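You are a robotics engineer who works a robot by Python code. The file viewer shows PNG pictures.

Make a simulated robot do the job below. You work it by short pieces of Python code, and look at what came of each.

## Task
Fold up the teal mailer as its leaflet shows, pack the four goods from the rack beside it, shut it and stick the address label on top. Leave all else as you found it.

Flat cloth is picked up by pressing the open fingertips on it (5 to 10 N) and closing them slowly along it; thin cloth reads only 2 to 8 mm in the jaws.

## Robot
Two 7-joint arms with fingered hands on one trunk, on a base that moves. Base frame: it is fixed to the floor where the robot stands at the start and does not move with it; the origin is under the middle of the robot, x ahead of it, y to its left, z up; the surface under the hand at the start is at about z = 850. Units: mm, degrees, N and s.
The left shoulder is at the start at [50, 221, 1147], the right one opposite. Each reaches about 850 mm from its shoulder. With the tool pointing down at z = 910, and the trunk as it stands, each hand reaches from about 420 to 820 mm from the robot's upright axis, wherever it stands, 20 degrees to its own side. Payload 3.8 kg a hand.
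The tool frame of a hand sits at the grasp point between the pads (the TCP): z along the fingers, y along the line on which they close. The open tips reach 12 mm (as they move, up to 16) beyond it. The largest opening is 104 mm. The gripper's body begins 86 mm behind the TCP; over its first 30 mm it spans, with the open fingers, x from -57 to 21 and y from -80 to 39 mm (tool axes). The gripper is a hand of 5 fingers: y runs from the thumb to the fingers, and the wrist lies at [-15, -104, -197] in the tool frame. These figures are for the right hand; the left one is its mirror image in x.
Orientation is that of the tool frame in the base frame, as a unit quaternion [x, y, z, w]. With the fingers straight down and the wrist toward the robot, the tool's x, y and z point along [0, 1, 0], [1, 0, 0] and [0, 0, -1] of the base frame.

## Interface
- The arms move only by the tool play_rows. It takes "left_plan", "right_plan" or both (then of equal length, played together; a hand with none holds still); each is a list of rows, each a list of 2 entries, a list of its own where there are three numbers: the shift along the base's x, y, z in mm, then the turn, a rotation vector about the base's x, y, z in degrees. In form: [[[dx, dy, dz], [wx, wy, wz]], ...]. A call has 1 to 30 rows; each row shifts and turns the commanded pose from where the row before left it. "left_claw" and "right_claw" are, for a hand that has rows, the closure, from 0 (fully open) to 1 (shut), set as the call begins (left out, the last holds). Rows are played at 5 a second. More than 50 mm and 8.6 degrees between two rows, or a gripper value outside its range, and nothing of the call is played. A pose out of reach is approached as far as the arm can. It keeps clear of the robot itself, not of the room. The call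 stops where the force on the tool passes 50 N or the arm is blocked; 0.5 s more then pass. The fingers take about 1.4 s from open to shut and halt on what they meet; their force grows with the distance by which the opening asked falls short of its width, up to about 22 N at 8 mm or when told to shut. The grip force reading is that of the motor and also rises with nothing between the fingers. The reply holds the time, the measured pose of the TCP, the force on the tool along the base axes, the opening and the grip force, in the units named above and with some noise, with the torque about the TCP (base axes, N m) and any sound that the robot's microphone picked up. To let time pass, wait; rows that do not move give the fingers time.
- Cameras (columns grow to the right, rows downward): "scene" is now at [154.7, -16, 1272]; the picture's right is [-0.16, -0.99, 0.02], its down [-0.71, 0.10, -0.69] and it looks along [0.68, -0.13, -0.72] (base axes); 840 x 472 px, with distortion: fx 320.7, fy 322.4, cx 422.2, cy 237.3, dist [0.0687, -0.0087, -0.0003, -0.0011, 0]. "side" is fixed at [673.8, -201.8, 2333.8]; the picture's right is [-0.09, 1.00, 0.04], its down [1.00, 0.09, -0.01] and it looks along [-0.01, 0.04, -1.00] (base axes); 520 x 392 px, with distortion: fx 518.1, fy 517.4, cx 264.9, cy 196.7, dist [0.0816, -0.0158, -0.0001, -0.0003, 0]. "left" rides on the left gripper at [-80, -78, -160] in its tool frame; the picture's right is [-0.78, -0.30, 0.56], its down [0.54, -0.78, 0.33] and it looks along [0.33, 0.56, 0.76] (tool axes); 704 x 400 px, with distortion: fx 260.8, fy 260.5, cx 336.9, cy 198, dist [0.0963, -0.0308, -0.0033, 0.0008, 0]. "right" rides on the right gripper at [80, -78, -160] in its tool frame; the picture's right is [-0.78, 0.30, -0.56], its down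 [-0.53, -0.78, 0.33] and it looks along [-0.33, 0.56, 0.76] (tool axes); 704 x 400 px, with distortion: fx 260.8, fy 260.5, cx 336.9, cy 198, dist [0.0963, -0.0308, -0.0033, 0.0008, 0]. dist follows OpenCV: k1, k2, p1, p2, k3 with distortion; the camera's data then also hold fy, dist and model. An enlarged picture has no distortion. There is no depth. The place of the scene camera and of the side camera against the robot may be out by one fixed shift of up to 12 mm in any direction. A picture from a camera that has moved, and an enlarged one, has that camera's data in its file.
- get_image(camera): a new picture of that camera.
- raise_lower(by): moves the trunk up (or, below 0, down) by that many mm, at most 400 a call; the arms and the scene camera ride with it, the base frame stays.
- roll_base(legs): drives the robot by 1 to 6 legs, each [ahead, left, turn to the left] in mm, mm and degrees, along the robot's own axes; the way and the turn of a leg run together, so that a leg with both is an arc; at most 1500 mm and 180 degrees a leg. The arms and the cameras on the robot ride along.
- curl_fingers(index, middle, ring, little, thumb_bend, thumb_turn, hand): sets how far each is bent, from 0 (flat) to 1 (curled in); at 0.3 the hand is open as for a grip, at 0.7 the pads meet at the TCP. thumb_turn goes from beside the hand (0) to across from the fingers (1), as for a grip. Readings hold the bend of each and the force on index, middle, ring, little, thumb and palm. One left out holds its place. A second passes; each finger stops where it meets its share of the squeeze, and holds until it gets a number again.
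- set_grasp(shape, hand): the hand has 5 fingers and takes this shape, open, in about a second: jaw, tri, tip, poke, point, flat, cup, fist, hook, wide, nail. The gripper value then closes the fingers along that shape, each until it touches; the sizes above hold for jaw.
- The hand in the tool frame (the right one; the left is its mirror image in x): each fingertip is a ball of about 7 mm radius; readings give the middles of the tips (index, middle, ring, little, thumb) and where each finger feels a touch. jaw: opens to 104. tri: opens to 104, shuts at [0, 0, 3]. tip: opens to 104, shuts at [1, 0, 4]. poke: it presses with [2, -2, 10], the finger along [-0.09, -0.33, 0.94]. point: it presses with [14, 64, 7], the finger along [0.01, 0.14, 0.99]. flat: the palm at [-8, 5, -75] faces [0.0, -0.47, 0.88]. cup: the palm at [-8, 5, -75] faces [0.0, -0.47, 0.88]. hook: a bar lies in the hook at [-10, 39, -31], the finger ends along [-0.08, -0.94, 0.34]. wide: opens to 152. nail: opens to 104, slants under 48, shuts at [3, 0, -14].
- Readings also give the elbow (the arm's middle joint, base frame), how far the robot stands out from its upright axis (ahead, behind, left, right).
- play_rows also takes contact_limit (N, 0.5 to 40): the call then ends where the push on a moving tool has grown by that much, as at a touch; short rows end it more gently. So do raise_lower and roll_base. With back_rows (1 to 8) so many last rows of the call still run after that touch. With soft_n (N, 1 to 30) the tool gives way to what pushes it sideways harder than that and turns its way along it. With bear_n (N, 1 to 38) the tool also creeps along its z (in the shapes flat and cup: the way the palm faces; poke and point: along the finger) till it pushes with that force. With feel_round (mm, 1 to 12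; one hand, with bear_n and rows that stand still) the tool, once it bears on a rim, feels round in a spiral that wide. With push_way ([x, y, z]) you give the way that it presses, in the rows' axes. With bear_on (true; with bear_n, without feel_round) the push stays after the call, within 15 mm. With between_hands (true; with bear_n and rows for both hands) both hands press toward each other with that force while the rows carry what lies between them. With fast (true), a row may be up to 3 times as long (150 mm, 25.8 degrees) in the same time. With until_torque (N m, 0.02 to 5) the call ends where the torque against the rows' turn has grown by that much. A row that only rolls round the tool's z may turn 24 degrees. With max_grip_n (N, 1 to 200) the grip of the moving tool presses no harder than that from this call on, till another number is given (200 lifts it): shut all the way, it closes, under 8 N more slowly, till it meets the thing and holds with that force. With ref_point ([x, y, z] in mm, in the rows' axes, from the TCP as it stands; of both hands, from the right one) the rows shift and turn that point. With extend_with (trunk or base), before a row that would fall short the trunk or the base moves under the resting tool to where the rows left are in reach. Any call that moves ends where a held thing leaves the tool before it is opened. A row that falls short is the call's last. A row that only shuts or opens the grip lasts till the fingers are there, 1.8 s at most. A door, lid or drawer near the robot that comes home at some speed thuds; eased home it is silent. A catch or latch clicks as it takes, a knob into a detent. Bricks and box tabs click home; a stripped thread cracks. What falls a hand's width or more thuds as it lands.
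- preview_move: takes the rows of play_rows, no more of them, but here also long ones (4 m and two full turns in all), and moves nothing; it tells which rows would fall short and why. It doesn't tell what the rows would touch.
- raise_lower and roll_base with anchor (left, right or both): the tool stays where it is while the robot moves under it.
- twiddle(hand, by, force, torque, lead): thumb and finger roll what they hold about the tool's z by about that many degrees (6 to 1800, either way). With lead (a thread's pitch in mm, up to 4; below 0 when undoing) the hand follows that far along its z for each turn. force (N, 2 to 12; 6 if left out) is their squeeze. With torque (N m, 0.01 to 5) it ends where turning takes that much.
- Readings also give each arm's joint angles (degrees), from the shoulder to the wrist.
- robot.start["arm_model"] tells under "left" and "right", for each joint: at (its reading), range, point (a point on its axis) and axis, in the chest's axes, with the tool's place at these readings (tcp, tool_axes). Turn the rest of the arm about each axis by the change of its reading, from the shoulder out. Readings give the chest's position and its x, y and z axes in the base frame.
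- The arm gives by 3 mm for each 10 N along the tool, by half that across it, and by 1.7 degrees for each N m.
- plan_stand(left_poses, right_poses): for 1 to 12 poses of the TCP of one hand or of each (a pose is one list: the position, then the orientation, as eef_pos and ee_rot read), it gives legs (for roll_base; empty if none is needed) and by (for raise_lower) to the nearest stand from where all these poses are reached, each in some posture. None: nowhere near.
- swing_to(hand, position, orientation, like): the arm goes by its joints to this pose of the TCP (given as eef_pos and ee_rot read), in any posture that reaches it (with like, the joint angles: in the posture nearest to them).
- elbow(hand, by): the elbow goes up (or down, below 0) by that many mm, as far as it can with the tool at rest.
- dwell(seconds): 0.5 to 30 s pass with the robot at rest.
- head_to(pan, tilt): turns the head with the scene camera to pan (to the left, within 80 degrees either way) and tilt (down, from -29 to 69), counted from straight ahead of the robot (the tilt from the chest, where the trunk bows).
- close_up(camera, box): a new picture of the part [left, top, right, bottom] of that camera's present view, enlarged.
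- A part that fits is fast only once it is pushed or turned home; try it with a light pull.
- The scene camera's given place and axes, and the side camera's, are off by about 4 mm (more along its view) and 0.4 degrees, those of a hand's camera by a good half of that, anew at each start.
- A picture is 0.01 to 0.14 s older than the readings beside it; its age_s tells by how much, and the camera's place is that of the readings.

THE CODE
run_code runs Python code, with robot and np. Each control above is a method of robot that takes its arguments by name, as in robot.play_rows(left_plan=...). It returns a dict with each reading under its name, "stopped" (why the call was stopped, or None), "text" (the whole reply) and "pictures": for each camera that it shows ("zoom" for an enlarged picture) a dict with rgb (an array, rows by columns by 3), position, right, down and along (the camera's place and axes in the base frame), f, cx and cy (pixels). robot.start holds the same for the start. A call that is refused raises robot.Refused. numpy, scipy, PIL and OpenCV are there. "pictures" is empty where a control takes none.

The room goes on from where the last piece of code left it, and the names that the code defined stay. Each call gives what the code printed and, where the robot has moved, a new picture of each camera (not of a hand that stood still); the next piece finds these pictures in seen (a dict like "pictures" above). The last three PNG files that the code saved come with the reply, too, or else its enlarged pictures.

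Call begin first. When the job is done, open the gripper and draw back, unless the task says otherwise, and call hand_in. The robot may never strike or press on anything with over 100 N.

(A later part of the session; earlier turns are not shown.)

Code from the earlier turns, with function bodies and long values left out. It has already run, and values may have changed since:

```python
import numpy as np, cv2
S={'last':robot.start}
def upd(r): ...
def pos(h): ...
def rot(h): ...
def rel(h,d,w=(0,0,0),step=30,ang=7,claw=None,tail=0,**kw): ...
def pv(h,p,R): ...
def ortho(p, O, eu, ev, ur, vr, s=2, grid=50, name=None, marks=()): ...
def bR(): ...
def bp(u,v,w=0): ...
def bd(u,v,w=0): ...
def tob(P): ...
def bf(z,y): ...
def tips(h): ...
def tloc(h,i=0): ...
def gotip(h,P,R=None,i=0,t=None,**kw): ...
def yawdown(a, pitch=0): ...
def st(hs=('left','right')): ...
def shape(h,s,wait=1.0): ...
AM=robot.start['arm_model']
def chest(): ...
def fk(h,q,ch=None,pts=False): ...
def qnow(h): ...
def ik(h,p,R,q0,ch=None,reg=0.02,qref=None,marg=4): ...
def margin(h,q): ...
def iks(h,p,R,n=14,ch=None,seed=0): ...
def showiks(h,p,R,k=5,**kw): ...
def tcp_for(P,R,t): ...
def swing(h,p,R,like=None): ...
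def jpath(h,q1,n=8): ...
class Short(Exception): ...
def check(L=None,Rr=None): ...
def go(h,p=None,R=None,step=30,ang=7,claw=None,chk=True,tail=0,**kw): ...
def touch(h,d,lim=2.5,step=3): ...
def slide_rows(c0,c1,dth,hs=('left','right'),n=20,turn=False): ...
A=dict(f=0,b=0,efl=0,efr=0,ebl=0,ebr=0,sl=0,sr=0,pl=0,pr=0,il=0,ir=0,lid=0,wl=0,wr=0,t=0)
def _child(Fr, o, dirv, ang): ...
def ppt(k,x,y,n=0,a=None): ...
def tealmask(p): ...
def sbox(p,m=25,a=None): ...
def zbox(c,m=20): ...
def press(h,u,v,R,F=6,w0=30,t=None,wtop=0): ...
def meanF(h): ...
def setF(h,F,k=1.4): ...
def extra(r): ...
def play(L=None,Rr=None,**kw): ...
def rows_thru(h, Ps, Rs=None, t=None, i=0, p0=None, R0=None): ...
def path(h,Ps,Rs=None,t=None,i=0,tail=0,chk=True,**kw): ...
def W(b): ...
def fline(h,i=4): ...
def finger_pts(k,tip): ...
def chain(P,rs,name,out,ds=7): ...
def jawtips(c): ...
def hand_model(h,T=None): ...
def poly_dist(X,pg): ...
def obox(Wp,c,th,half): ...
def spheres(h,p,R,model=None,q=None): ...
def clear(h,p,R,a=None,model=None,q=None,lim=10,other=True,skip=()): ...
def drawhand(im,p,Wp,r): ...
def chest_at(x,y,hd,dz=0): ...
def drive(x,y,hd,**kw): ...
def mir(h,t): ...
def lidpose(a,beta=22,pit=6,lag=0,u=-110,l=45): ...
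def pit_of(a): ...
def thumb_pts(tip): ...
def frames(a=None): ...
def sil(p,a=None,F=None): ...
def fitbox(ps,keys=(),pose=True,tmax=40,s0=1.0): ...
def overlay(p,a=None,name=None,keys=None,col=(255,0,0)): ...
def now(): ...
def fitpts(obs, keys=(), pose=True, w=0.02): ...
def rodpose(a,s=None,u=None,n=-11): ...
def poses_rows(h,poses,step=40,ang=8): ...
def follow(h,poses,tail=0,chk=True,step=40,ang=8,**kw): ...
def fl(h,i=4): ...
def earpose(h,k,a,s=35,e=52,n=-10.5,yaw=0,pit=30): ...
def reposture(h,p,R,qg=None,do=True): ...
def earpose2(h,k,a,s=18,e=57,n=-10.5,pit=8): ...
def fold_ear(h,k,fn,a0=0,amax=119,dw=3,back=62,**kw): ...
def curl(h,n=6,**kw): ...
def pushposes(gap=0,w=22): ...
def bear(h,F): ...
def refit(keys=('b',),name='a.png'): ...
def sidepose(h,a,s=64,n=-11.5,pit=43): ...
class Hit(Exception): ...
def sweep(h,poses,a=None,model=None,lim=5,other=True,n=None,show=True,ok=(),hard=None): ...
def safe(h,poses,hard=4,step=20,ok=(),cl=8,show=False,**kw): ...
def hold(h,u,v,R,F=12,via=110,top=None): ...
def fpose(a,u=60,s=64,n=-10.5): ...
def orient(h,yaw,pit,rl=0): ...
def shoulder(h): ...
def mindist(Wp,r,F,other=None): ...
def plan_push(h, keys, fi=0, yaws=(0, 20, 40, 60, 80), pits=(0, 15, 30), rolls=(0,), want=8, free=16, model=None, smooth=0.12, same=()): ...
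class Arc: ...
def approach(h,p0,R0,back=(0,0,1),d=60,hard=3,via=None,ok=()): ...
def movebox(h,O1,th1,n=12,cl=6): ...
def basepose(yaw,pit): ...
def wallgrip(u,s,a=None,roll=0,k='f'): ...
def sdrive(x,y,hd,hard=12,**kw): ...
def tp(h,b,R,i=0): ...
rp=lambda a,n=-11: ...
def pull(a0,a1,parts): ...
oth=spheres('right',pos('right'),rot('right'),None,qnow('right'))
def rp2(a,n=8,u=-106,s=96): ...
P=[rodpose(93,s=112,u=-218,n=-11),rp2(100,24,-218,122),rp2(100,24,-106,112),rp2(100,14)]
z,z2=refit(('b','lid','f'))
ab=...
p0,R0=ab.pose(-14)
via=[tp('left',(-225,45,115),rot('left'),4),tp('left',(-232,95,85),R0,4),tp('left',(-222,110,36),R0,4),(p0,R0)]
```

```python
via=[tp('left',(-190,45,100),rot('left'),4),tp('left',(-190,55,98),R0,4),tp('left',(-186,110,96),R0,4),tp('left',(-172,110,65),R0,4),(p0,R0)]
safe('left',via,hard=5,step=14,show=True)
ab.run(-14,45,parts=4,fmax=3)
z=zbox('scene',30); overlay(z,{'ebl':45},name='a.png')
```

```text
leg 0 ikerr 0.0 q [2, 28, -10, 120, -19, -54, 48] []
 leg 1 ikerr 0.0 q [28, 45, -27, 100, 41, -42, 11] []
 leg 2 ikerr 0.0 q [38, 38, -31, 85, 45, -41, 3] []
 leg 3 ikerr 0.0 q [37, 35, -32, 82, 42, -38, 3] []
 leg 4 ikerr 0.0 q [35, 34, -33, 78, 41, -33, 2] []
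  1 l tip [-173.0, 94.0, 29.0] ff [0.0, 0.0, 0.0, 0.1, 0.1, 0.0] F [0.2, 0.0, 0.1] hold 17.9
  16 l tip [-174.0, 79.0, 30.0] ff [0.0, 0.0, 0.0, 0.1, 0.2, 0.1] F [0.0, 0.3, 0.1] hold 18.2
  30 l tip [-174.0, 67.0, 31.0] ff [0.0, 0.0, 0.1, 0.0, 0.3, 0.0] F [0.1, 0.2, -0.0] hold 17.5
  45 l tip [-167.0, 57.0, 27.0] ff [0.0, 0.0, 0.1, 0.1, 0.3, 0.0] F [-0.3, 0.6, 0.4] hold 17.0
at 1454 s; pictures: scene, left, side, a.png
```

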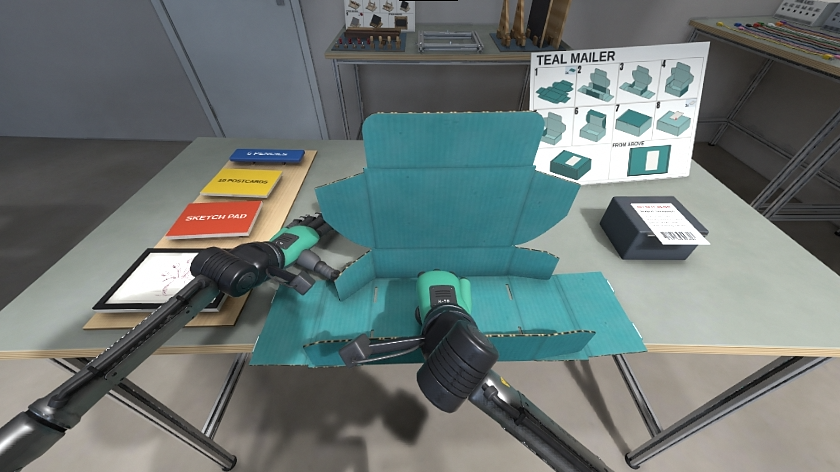

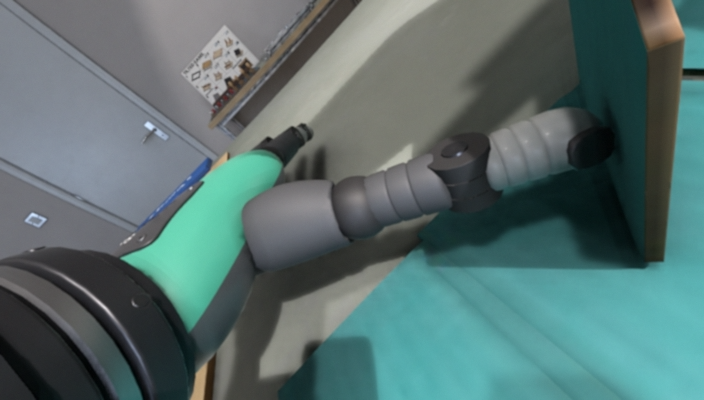

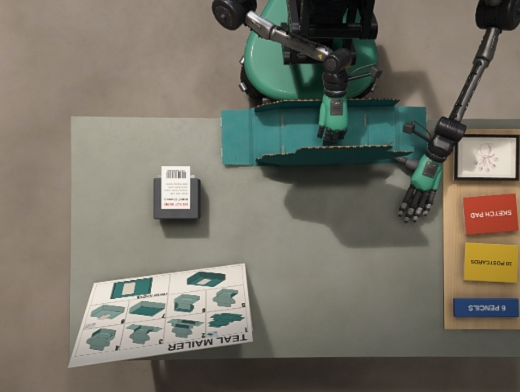

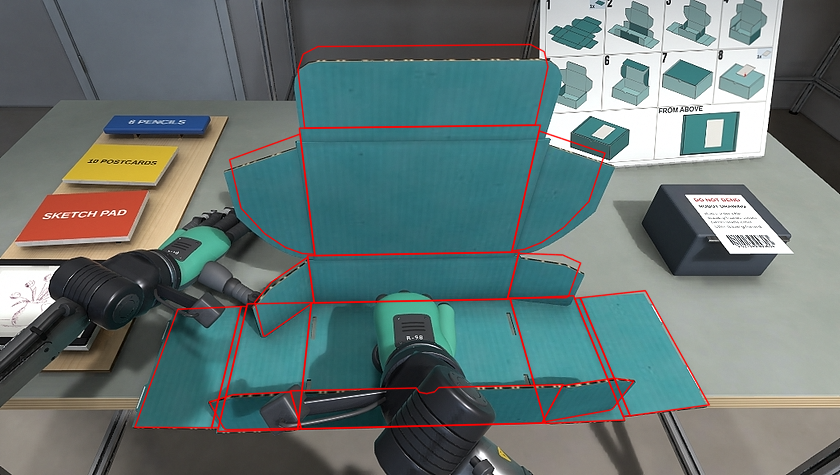

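```python
A['b']=91
ab.run(45,119,parts=6,fmax=3.5)
upd(robot.dwell(seconds=3))
ab.run(119,66,parts=2,fmax=3.5)
A['ebl']=90
z,z2=refit(('b','lid','ebl'))
```

```text
60 l tip [-160.0, 41.0, 22.0] ff [0.1, 0.0, 0.0, 0.1, 0.5, 0.1] F [-0.6, 0.3, -0.1] hold 17.4
  72 l tip [-147.0, 37.0, 41.0] ff [0.1, 0.0, 0.0, 0.1, 0.5, 0.0] F [-0.8, 0.0, -0.2] hold 16.9
  83 l tip [-142.0, 28.0, 27.0] ff [0.0, 0.0, 0.1, 0.0, 0.4, 0.1] F [-0.9, 0.4, 0.1] hold 17.0
  95 l tip [-129.0, 30.0, 26.0] ff [0.0, 0.1, 0.0, 0.0, 0.8, 0.1] F [-0.5, 0.0, -0.1] hold 16.0
  107 l tip [-115.0, 31.0, 32.0] ff [0.0, 0.0, 0.0, 0.1, 0.7, 0.1] F [-0.8, -0.1, 0.1] hold 18.6
  119 l tip [-107.0, 32.0, 31.0] ff [0.1, 0.1, 0.1, 0.0, 0.9, 0.1] F [-0.6, -0.7, -0.0] hold 17.9
  92 l tip [-130.0, 30.0, 30.0] ff [0.1, 0.0, 0.1, 0.1, 0.1, 0.0] F [0.0, 0.1, -0.1] hold 17.1
  66 l tip [-151.0, 37.0, 30.0] ff [0.0, 0.1, 0.0, 0.0, 0.1, 0.0] F [0.0, -0.2, 0.0] hold 19.3
fit [463.9  17.9 853. ] 6.2 {'b': 93.0, 'lid': -5.1, 'ebl': 83.0} 22303 1s
at 1475 s; pictures: scene, left, side, a.png
```

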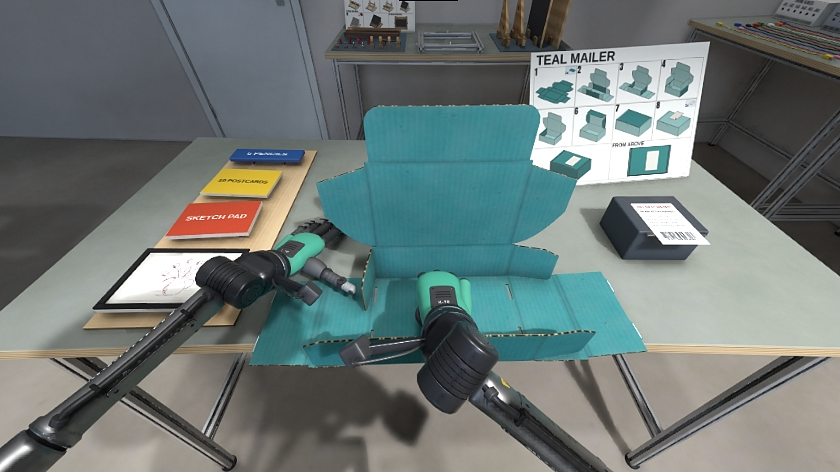

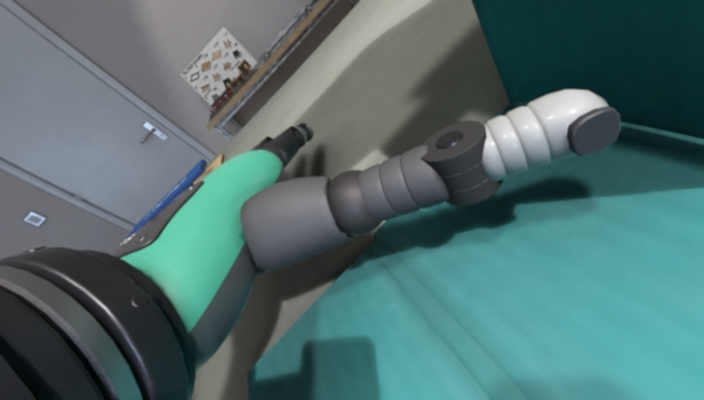

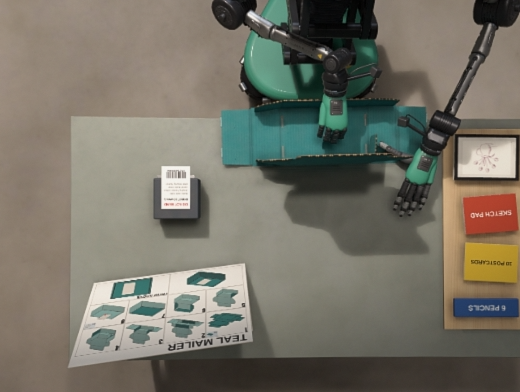

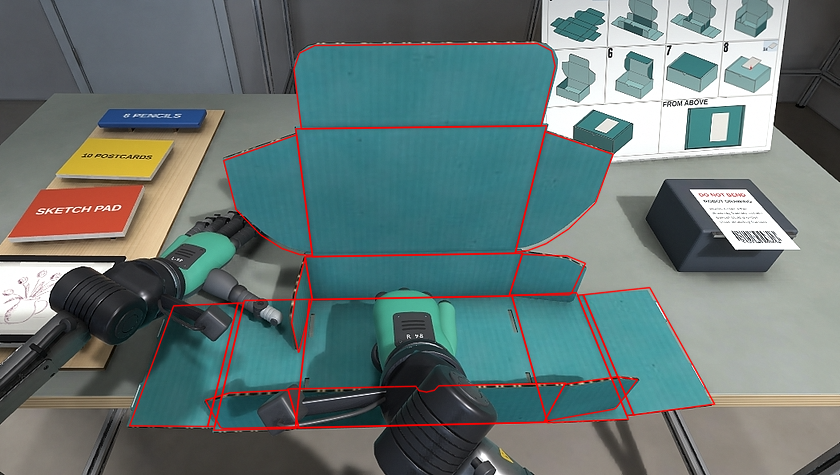

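```python
A['b']=90.5; A['lid']=-2
ab.run(66,124,parts=2,fmax=3.5)
upd(robot.dwell(seconds=2))
ab.run(124,62,parts=1,fmax=3.5)
A['ebl']=88
R=rot('left')
safe('left',[tp('left',(-185,35,60),R,4),tp('left',(-200,10,130),R,4)],hard=3,step=14)
z,z2=refit(('b','ebl'))
print(S['last']['chest position'])
```

```text
95 l tip [-128.0, 30.0, 28.0] ff [0.0, 0.0, 0.0, 0.0, 0.3, 0.0] F [-0.2, -0.3, -0.0] hold 17.6
  124 l tip [-102.0, 33.0, 29.0] ff [0.0, 0.0, 0.0, 0.0, 0.7, 0.1] F [-0.5, -0.4, -0.1] hold 18.9
  62 l tip [-156.0, 42.0, 31.0] ff [0.0, 0.0, 0.1, 0.1, 0.0, 0.0] F [-0.0, -0.1, -0.2] hold 18.7
fit [463.   18.1 853. ] 6.3 {'b': 90.7, 'ebl': 92.2} 22124 1s
[15.4, 17.6, 1194.9]
at 1493 s; pictures: scene, left, side, a.png
```

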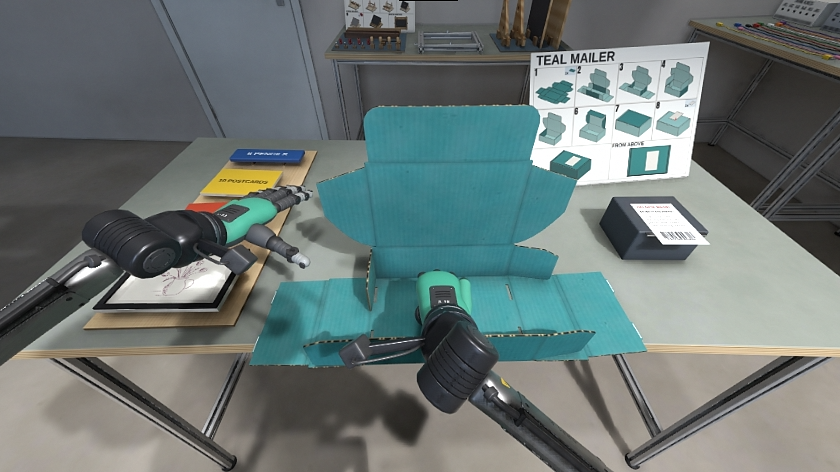

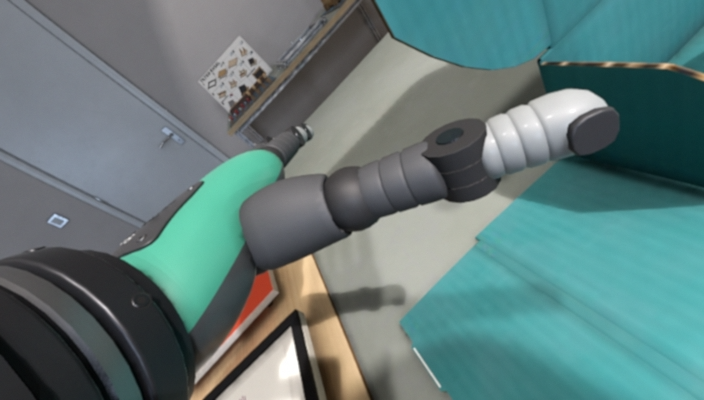

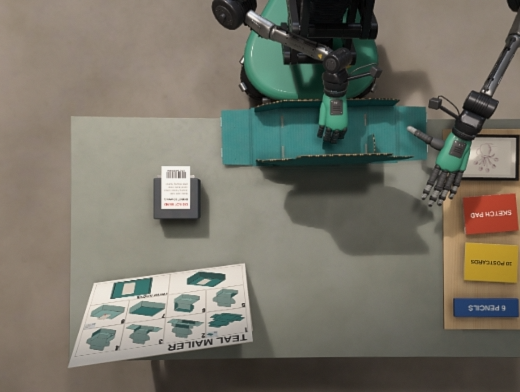

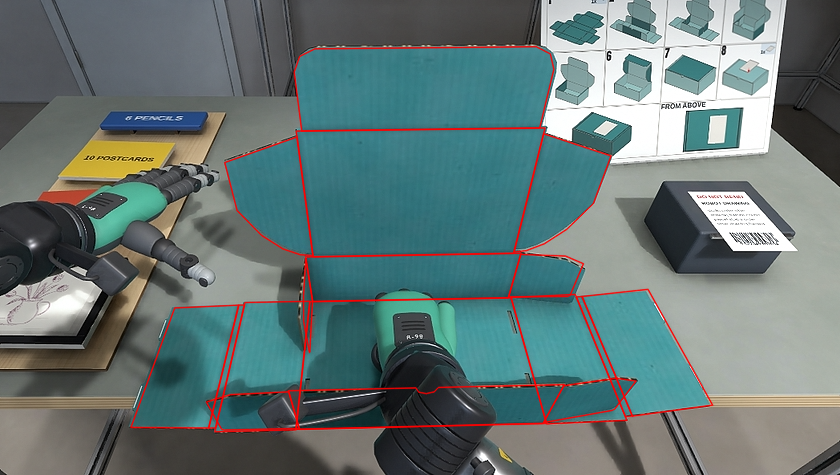

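```python
A['ebl']=89
safe('left',[(bp(-230,20,170),yawdown(-15,20))],hard=10,step=25,cl=0)
shape('left','jaw',2); rel('left',[0,0,0],claw=0.95,tail=10)
print(S['last']['left_fingertips'])
Rh=rot('right')
safe('right',[(pos('right')+bd(0,8,25),Rh),(pos('right')+bd(0,12,125),Rh)],hard=-3,step=15,show=True)
safe('right',[(bp(130,-10,160),yawdown(5,22)),(bp(290,10,160),yawdown(15,22))],hard=10,step=25,cl=0,show=True)
curl('right',index=0,middle=0,ring=0,little=0,thumb_bend=0,thumb_turn=0)
z,z2=refit(('b','f','ebr','ebl'))
```

```text
[[-6.0, 10.6, 4.2], [11.2, 8.7, 4.0], [26.2, 10.7, -0.3], [43.7, 12.4, -12.5], [-0.7, -9.8, 2.7]]
 leg 0 ikerr 0.0 q [19, 18, -49, 123, -19, -82, 50] []
 leg 1 ikerr 0.0 q [29, 11, -44, 129, -13, -97, 41] []
 leg 0 ikerr 29.7 q [28, 51, -24, 140, 29, -82, 45] []
 leg 1 ikerr 28.2 q [25, 116, -38, 131, 34, -9, 70] []
Traceback (most recent call last):
  File "code137", line 7, in <module>
    safe('right',[(bp(130,-10,160),yawdown(5,22)),(bp(290,10,160),yawdown(15,22))],hard=10,step=25,cl=0,show=True)
    ~~~~^^^^^^^^^^^^^^^^^^^^^^^^^^^^^^^^^^^^^^^^^^^^^^^^^^^^^^^^^^^^^^^^^^^^^^^^^^^^^^^^^^^^^^^^^^^^^^^^^^^^^^^^^^
Short: right hand would fall short: row 6, 7 (row 6: joint 4 at its end (1 is at the shoulder); short by 23.0 mm and 1.0 degrees; another posture of the arm reaches the last pose; with extend_with the robot looks for a place from which the rows are in reach)
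at 1508 s; pictures: scene, right, left, side
```

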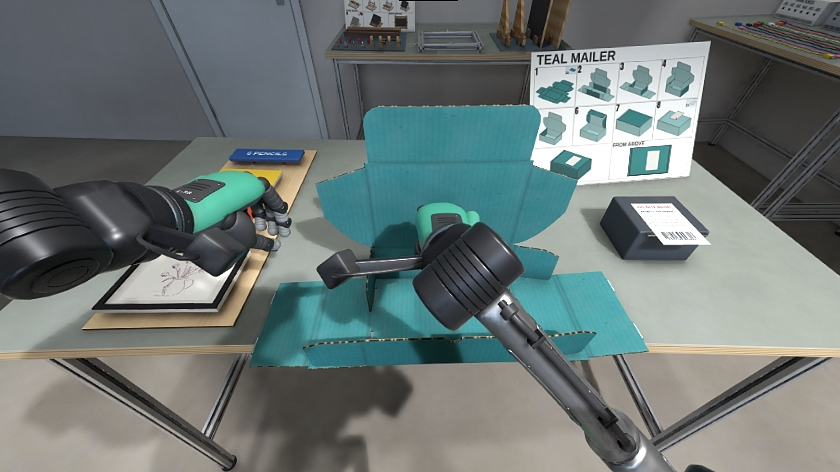

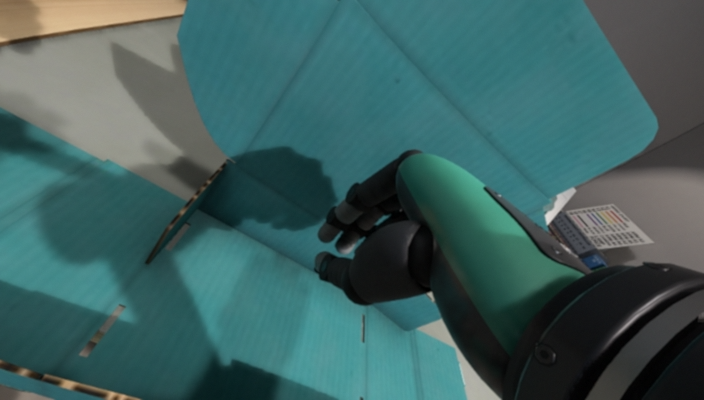

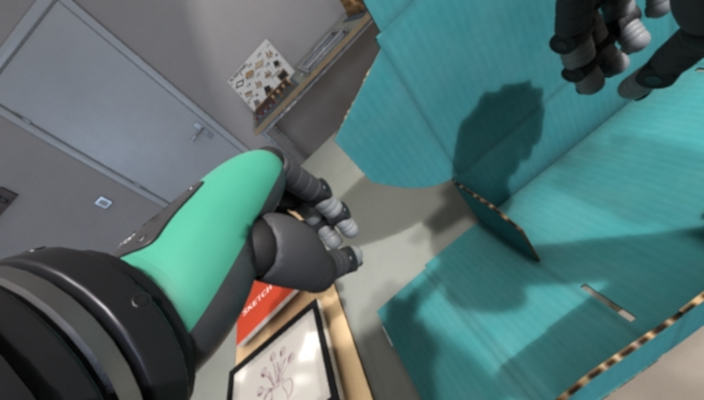

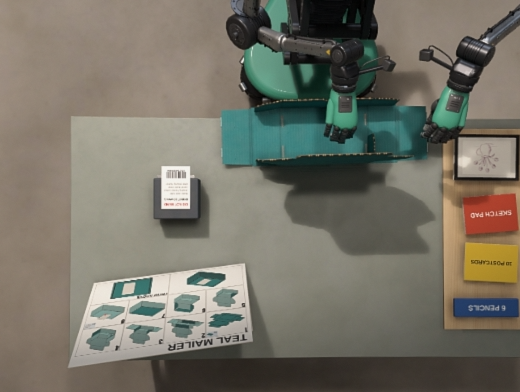

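```python
sdrive(-45,14,5.5)
safe('right',[(bp(0,-20,150),rot('right')),(bp(150,10,160),yawdown(5,22)),(bp(300,20,160),yawdown(12,22))],hard=10,step=25,cl=0,show=True)
curl('right',index=0,middle=0,ring=0,little=0,thumb_bend=0,thumb_turn=0)
z,z2=refit(('b','f','ebr','ebl','sr'))
overlay(z2,name='b.png')
```

```text
base [-46.1, 14.6, 4.9] None stops so far: 1, the hardest at 53 N
 leg 0 ikerr 0.0 q [32, 12, -38, 127, -8, -96, 37] []
 leg 1 ikerr 0.0 q [21, 30, -11, 130, 19, -78, 23] []
 leg 2 ikerr 0.0 q [13, 41, 14, 117, 52, -66, -3] []
right bend [0.14, 0.0, 0.0, 0.0, 0.03, 0.0] tips [[10.1, 79.1, -8.2], [-9.8, 106.3, -19.7], [-31.9, 97.4, -24.5], [-52.1, 75.7, -37.2], [106.9, -44.8, -88.8]]
fit [462.7  17.6 853. ] 6.5 {'b': 90.8, 'f': 87.5, 'ebr': 8.5, 'ebl': 90.8, 'sr': 1.0} 27486 2s
at 1524 s; pictures: scene, right, left, side, a.png, b.png
```

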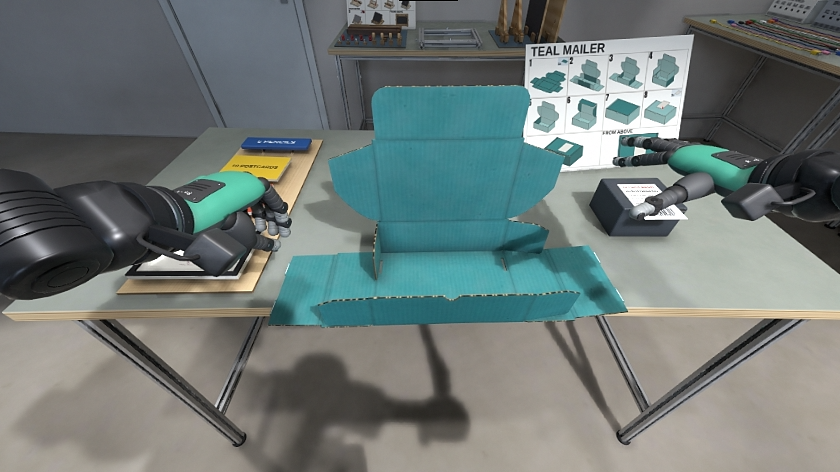

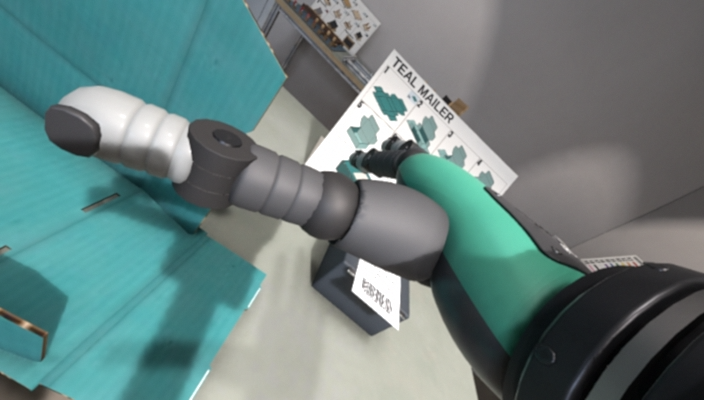

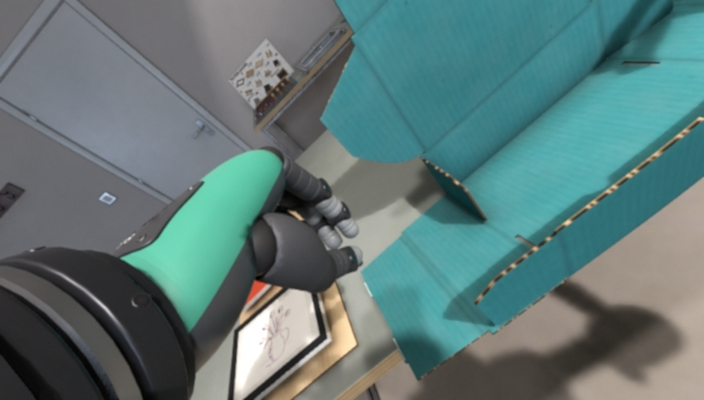

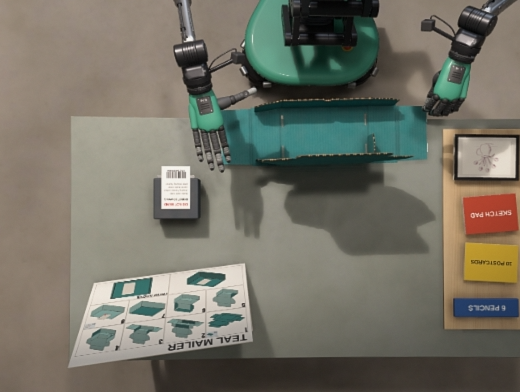

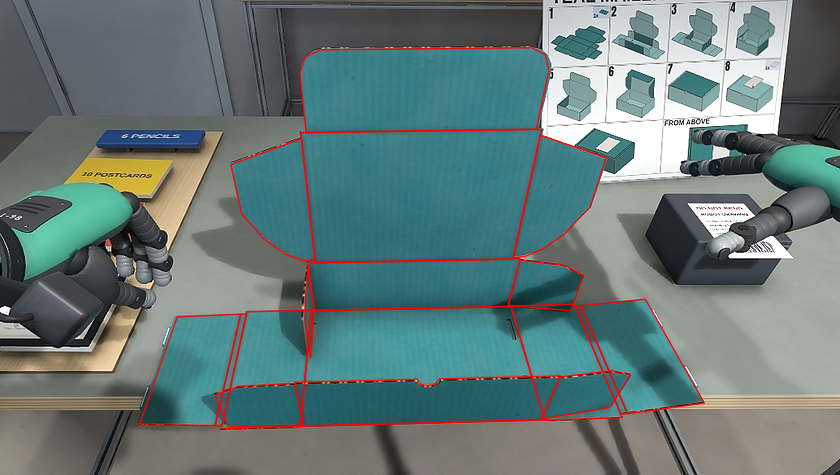

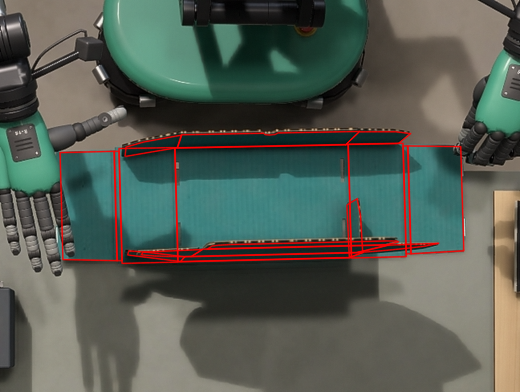

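```python
A['ebl']=88; A['ebr']=5
Rl=yawdown(-22,10); TT=tloc('left',4)
hold('left',-15,8,Rl,F=14,via=135,top=[(bp(-200,10,160),yawdown(-18,15))])
upd(robot.curl_fingers(hand='right',index=0,middle=0,ring=0,little=0,thumb_bend=0,thumb_turn=0))
print(S['last']['right_fingertips'],fl('left'))
ab=Arc('right','ebr',30,52,-10.5,[-14,0,25,50,75,100,123],fi=4,pits=(20,28),yaws=(0,10,20),rolls=(0,),free=30)
p0,R0=ab.pose(-14)
via=[tp('right',(195,50,130),R0,4),tp('right',(190,55,98),R0,4),tp('right',(186,110,96),R0,4),tp('right',(172,110,65),R0,4),(p0,R0)]
sweep('right',via,lim=12)
```

```text
stopped: stopped in row 8 (left hand): the force on the tool changed by as much as was asked; the comman
l tip [-15.0, 5.0, 11.0] ff [0.0, 0.1, 0.1, 0.0, 13.1, 0.0] F [-1.1, -3.1, 10.9]
[[9.7, 82.0, -9.3], [-9.8, 106.3, -19.7], [-31.9, 97.4, -24.5], [-52.1, 75.7, -37.2], [106.5, -45.8, -89.3]] l tip [-15.0, 6.0, 8.0] ff [0.0, 0.1, 0.0, 0.1, 13.2, 0.1] F [-1.3, -2.3, 14.0]
(0, 28, 0) c14 e0 m40 | (0, 28, 0) c8 e0 m41 | (0, 28, 0) c13 e0 m42 | (0, 28, 0) c14 e0 m40 | (0, 28, 0) c11 e0 m38 | (0, 28, 0) c9 e0 m35 | (10, 28, 0) c15 e0 m40
 leg 0 ikerr 0.0 q [25, 28, -1, 92, 28, -46, 1] []
 leg 1 ikerr 0.0 q [24, 27, -3, 89, 27, -41, 0] []
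 leg 2 ikerr 0.0 q [36, 23, -7, 73, 27, -37, -3] []
 leg 3 ikerr 0.0 q [35, 21, -8, 70, 25, -33, -3] []
 leg 4 ikerr 0.0 q [33, 20, -9, 67, 26, -28, -5] []
at 1546 s; pictures: scene, left, side
```

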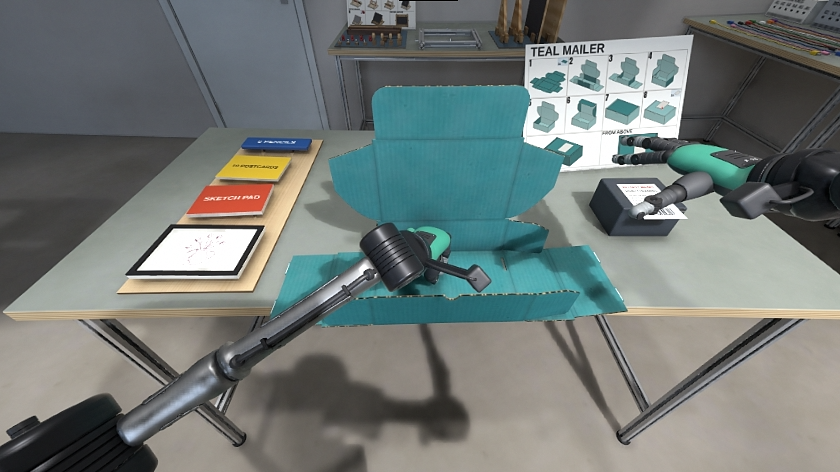

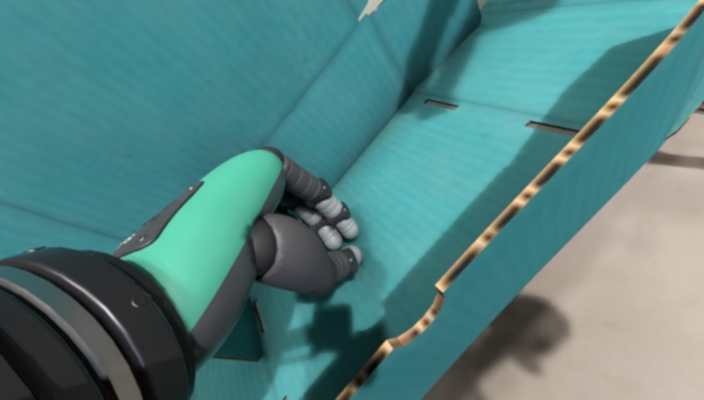

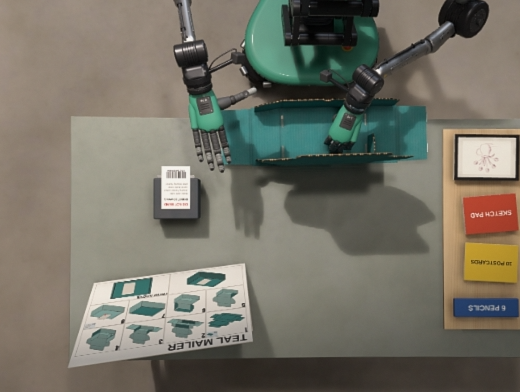

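```python
safe('right',via,hard=5,step=14)
ab.run(-14,45,parts=5,fmax=2.5)
ab.run(45,123,parts=5,fmax=3.5)
upd(robot.dwell(seconds=3))
ab.run(123,62,parts=2,fmax=3.5)
A['ebr']=88
R=rot('right')
safe('right',[tp('right',(185,35,60),R,4),tp('right',(200,20,135),R,4)],hard=3,step=14)
z,z2=refit(('b','ebr','f'))
overlay(z2,name='b.png')
```

```text
-2 r tip [175.0, 93.0, 31.0] ff [0.1, 0.0, 0.1, 0.1, 0.1, 0.0] F [-0.1, -0.2, -0.0] hold 13.6
  10 r tip [175.0, 84.0, 31.0] ff [0.0, 0.0, 0.1, 0.0, 0.1, 0.1] F [-0.3, -0.1, -0.3] hold 13.6
  21 r tip [172.0, 72.0, 33.0] ff [0.0, 0.1, 0.0, 0.0, 0.0, 0.0] F [0.2, 0.2, -0.0] hold 13.3
  33 r tip [170.0, 64.0, 35.0] ff [0.0, 0.0, 0.0, 0.0, 0.5, 0.0] F [0.2, 0.3, -0.1] hold 13.5
  45 r tip [164.0, 51.0, 34.0] ff [0.0, 0.1, 0.0, 0.1, 0.8, 0.0] F [0.6, 0.5, -0.2] hold 13.7
  62 r tip [157.0, 39.0, 32.0] ff [0.1, 0.0, 0.0, 0.0, 0.8, 0.0] F [0.8, 0.0, -0.2] hold 13.7
  80 r tip [142.0, 31.0, 31.0] ff [0.0, 0.0, 0.0, 0.1, 0.6, 0.0] F [0.5, 0.3, -0.1] hold 13.7
  94 r tip [130.0, 29.0, 25.0] ff [0.0, 0.0, 0.0, 0.0, 0.6, 0.0] F [0.3, 0.2, -0.2] hold 14.7
  109 r tip [118.0, 26.0, 29.0] ff [0.0, 0.0, 0.0, 0.0, 0.4, 0.0] F [0.6, -0.4, -0.0] hold 14.7
  123 r tip [101.0, 33.0, 30.0] ff [0.0, 0.0, 0.0, 0.1, 0.7, 0.1] F [0.4, -0.5, 0.3] hold 13.0
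  91 r tip [130.0, 30.0, 29.0] ff [0.0, 0.0, 0.0, 0.0, 0.2, 0.1] F [0.1, 0.0, 0.4] hold 14.2
  62 r tip [155.0, 39.0, 30.0] ff [0.0, 0.0, 0.0, 0.1, 0.1, 0.0] F [-0.3, 0.1, 0.0] hold 14.0
fit [462.4  17.3 853. ] 6.4 {'b': 89.3, 'ebr': 91.6, 'f': 87.7} 28076 2s
at 1594 s; pictures: scene, right, side, a.png, b.png
```

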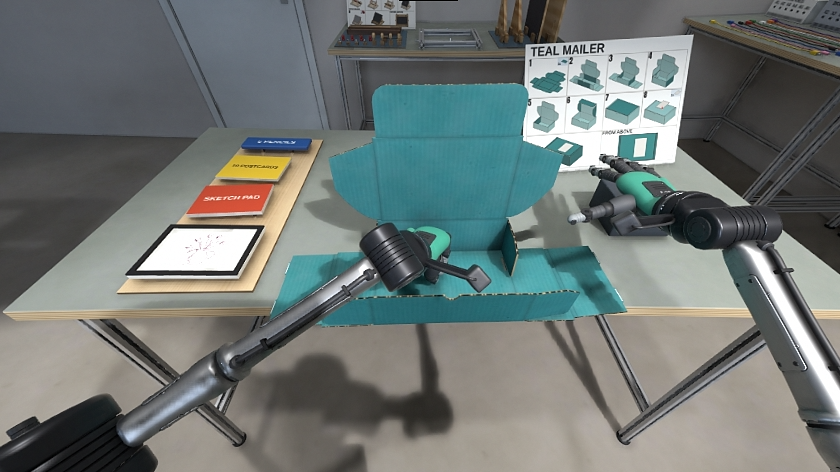

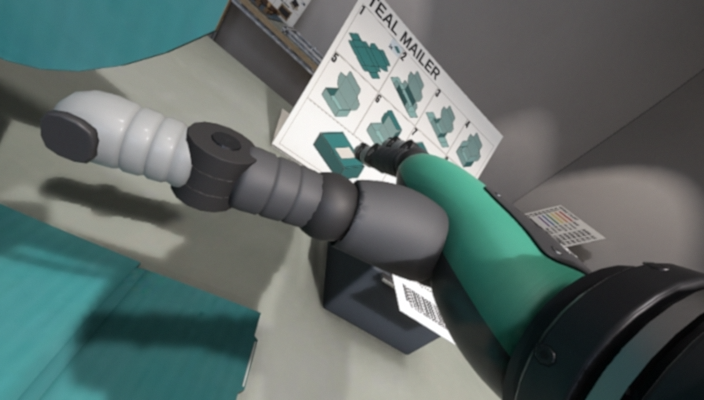

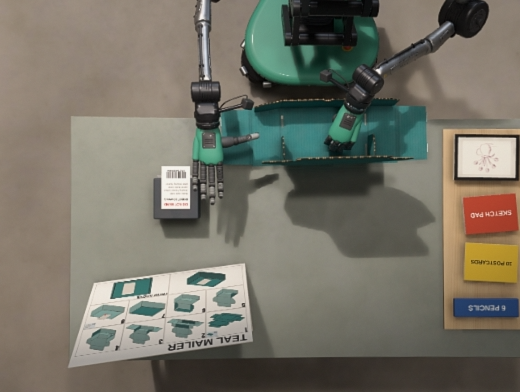

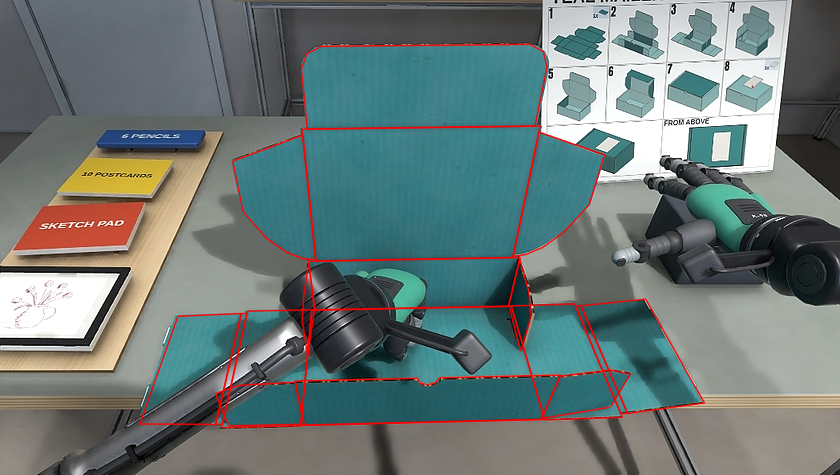

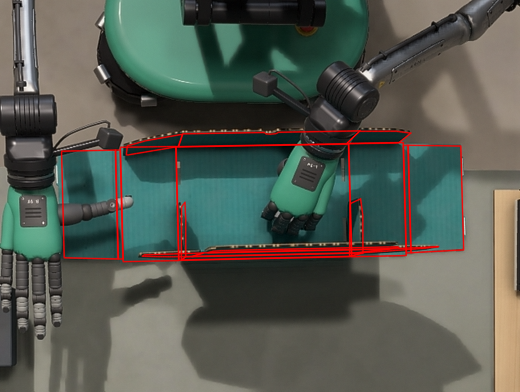

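```python
A['ebr']=90; A['efr']=10
af=Arc('right','efr',24,54,-10.5,[-8,10,30,50,75,100,121],fi=4,pits=(20,28,36,44),yaws=(-10,0,10,20,30),rolls=(-10,0,10),free=30,want=12)
p0,R0=af.pose(-8); print(af.pt(-8).round())
via=[tp('right',(235,-40,130),rot('right'),4),tp('right',(225,-95,95),R0,4),tp('right',(185,-108,50),R0,4),(p0,R0)]
sweep('right',via,lim=12)
```

```text
(-10, 44, 0) c25 e0 m28 | (-10, 44, 0) c10 e0 m30 | (-10, 36, 0) c13 e0 m29 | (-10, 36, 0) c15 e0 m28 | (-10, 36, 0) c13 e0 m24 | (10, 36, 0) c11 e0 m46 | (30, 36, 0) c10 e0 m45
[ 175. -101.   23.]
 leg 0 ikerr 0.0 q [4, 36, 12, 109, 38, -46, 0] []
 leg 1 ikerr 0.0 q [-15, 16, 21, 121, 23, -25, 0] []
 leg 2 ikerr 0.0 q [-18, 9, 16, 120, 17, -18, -3] []
 leg 3 ikerr 0.0 q [-17, 7, 14, 116, 15, -14, -4] []
at 1594 s; pictures: none, as the robot has not moved
```

```python
safe('right',via,hard=5,step=14)
af.run(-8,45,parts=4,fmax=2.5)
af.run(45,121,parts=5,fmax=3.5)
upd(robot.dwell(seconds=3))
af.run(121,60,parts=2,fmax=3.5)
A['efr']=88
R=rot('right')
safe('right',[tp('right',(190,-40,50),R,4),tp('right',(205,-40,125),R,4)],hard=3,step=14)
z,z2=refit(('b','efr','f'))
overlay(z2,name='b.png')
```

```text
7 r tip [176.0, -88.0, 28.0] ff [0.0, 0.0, 0.0, 0.1, 0.0, 0.1] F [-0.1, 0.1, 0.1] hold 13.4
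  21 r tip [177.0, -76.0, 24.0] ff [0.1, 0.0, 0.1, 0.1, 0.1, 0.0] F [0.1, -0.0, -0.3] hold 13.3
  33 r tip [171.0, -64.0, 27.0] ff [0.0, 0.1, 0.1, 0.0, 0.3, 0.0] F [0.5, -0.4, 0.0] hold 13.6
  45 r tip [167.0, -51.0, 24.0] ff [0.0, 0.0, 0.0, 0.0, 0.4, 0.1] F [0.2, -0.3, -0.1] hold 13.8
  63 r tip [157.0, -43.0, 27.0] ff [0.1, 0.1, 0.1, 0.1, 0.6, 0.0] F [0.5, -0.4, -0.4] hold 14.1
  77 r tip [149.0, -34.0, 21.0] ff [0.0, 0.1, 0.0, 0.1, 0.5, 0.1] F [0.9, -0.3, -0.2] hold 13.0
  92 r tip [134.0, -30.0, 23.0] ff [0.0, 0.1, 0.1, 0.0, 0.6, 0.1] F [0.6, 0.3, -0.2] hold 14.7
  106 r tip [114.0, -27.0, 32.0] ff [0.0, 0.0, 0.0, 0.0, 0.6, 0.0] F [1.0, 0.1, -0.1] hold 14.9
  121 r tip [102.0, -31.0, 32.0] ff [0.0, 0.1, 0.1, 0.0, 0.9, 0.1] F [0.3, 0.3, -0.3] hold 13.6
  89 r tip [133.0, -28.0, 24.0] ff [0.0, 0.0, 0.0, 0.1, 0.0, 0.1] F [-0.1, -0.0, 0.1] hold 12.9
  60 r tip [160.0, -37.0, 27.0] ff [0.0, 0.0, 0.1, 0.1, 0.1, 0.0] F [0.1, 0.2, 0.2] hold 15.2
fit [463.4  17.3 853. ] 6.4 {'b': 89.3, 'efr': 88.0, 'f': 79.7} 29104 1s
at 1641 s; pictures: scene, right, left, side, a.png, b.png
```

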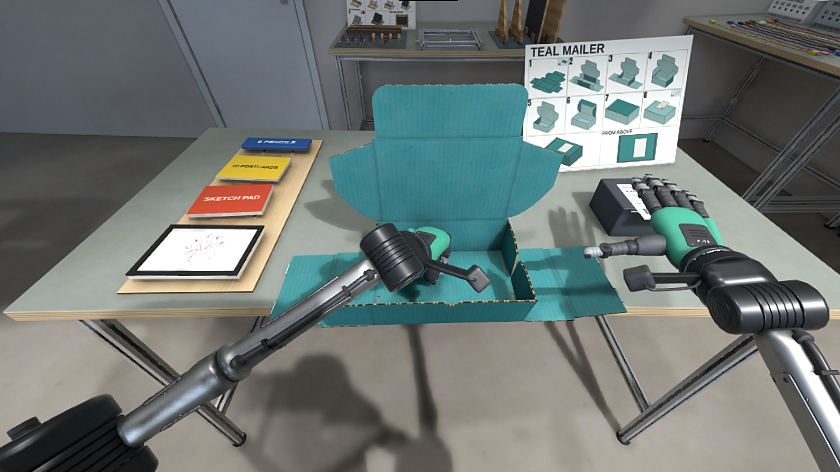

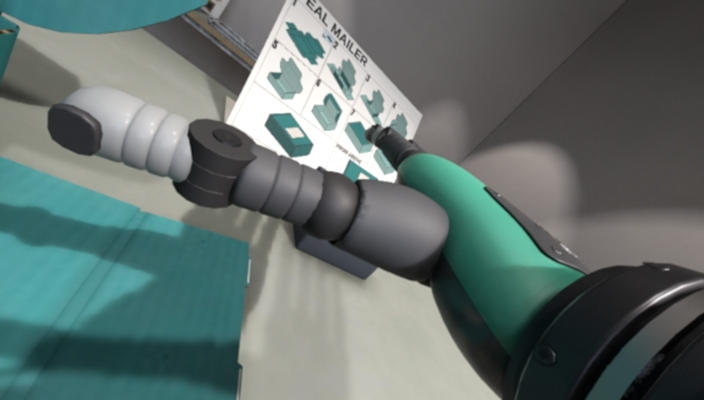

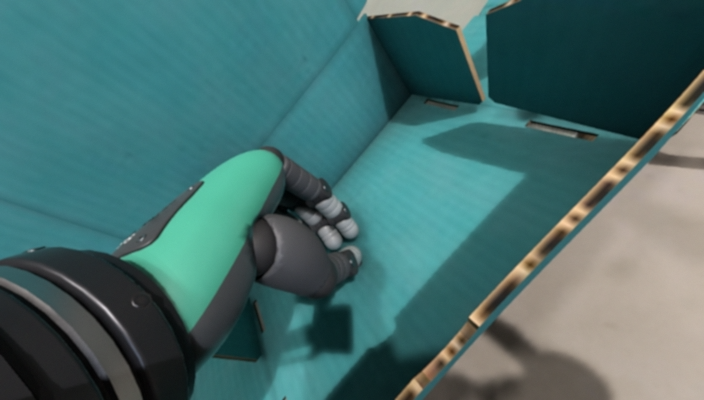

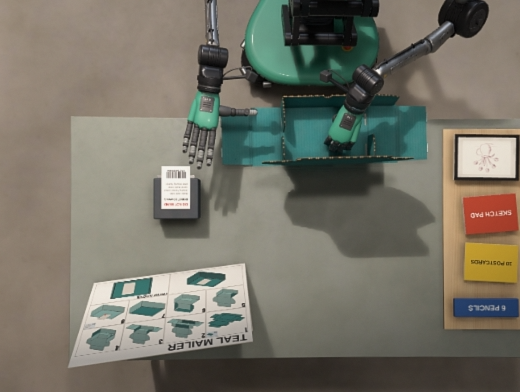

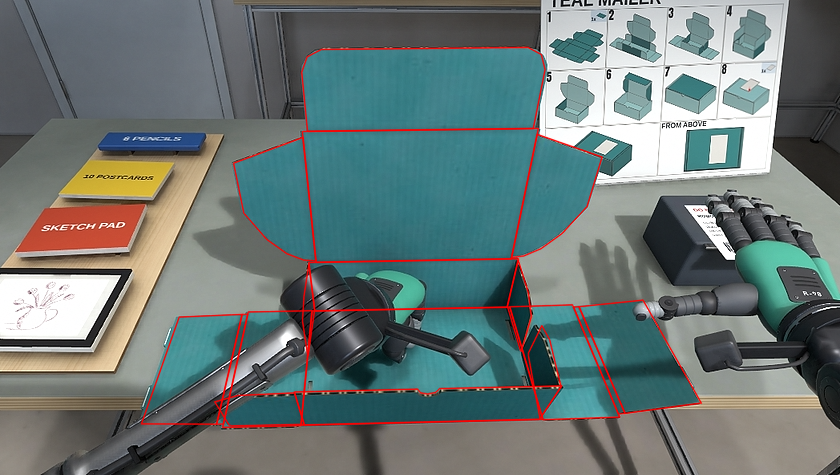

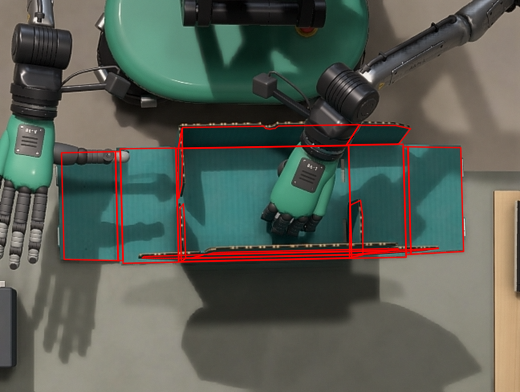

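```python
A['efr']=89
Rn=orient('right',-8,36)
def nud(a): return tp('right',ppt('f',100,52,-10.5,{'f':a}),Rn,4)
safe('right',[tp('right',(215,-90,115),Rn,4),tp('right',(180,-120,70),Rn,4),tp('right',(105,-122,52),Rn,4),nud(72)],hard=5,step=14,show=True)
for aa in ([76,80,84,88],[91,94]):
    r=follow('right',[nud(a) for a in aa],tail=3,contact_limit=3); print(fl('right'))
    if r['stopped']: break
follow('right',[nud(84),nud(72)],step=6)
A['f']=89
safe('right',[tp('right',(190,-125,55),Rn,4)],hard=5,step=14)
z,z2=refit(('b','efr','f'))
print(np.array(AM['right']['range']).tolist())
Mj=hand_model('right',jawtips(0.2))
for st_ in [(-46,14,5),(-40,-80,15),(-20,-150,25),(20,-200,35),(-80,-120,20)]:
    ch=chest_at(*st_); out=[]
    for (P,pit) in [((165,0,140),45),((100,0,80),45),((120,0,30),0)]:
        R=yawdown(90,pit); s_=iks('right',bp(*P),R,n=5,ch=ch); out.append((round(s_[0][1]),s_[0][0].round().astype(int).tolist()) if s_ else None)
    s_=iks('left',bp(-40,0,10),yawdown(-15,12),n=5,ch=ch)
    print(st_,out,round(s_[0][1]) if s_ else None)
```

```text
leg 0 ikerr 0.0 q [-14, 29, 17, 124, 18, -36, 15] []
 leg 1 ikerr 0.0 q [-21, 20, 14, 126, 10, -30, 14] []
 leg 2 ikerr 0.0 q [-20, 6, 5, 128, -4, -30, 12] []
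 leg 3 ikerr 0.0 q [-17, 5, 4, 125, -6, -30, 12] []
r tip [101.0, -93.0, 55.0] ff [0.2, 0.0, 0.0, 0.0, 0.0, 0.1] F [0.1, 0.1, 0.1]
r tip [101.0, -90.0, 52.0] ff [0.0, 0.1, 0.0, 0.0, 0.2, 0.1] F [0.1, -0.4, -0.3]
fit [463.   17.7 853. ] 6.6 {'b': 89.6, 'efr': 88.9, 'f': 87.5} 27607 1s
[[-66.0, 170.0], [-23.0, 147.0], [-147.0, 147.0], [2.0, 144.0], [-164.0, 164.0], [-115.0, 115.0], [-172.0, 172.0]]
(-46, 14, 5) [(26, [49, 45, -32, 66, -45, 89, 95]), (27, [39, 31, -20, 68, -62, 88, 95]), (28, [49, 35, -36, 82, -96, 87, 115])] 35
(-40, -80, 15) [(20, [107, 65, -127, 86, 12, 63, 64]), (42, [28, 36, -17, 84, -61, 73, 100]), (35, [43, 40, -35, 92, -99, 80, 128])] 37
(-20, -150, 25) [(42, [10, 56, -4, 102, -47, 61, 104]), (47, [15, 44, -13, 97, -58, 58, 102]), (32, [36, 46, -31, 103, -102, 75, 140])] 41
(20, -200, 35) [(26, [-21, 59, 19, 118, -44, 48, 103]), (32, [85, 80, -113, 112, 22, 32, 44]), (19, [23, 54, -24, 116, -106, 69, 153])] 42
(-80, -120, 20) [(17, [107, 62, -130, 80, 17, 63, 63]), (43, [32, 35, -17, 77, -62, 72, 99]), (33, [45, 36, -32, 84, -102, 82, 127])] 48
at 1658 s; pictures: scene, right, left, side, a.png
```

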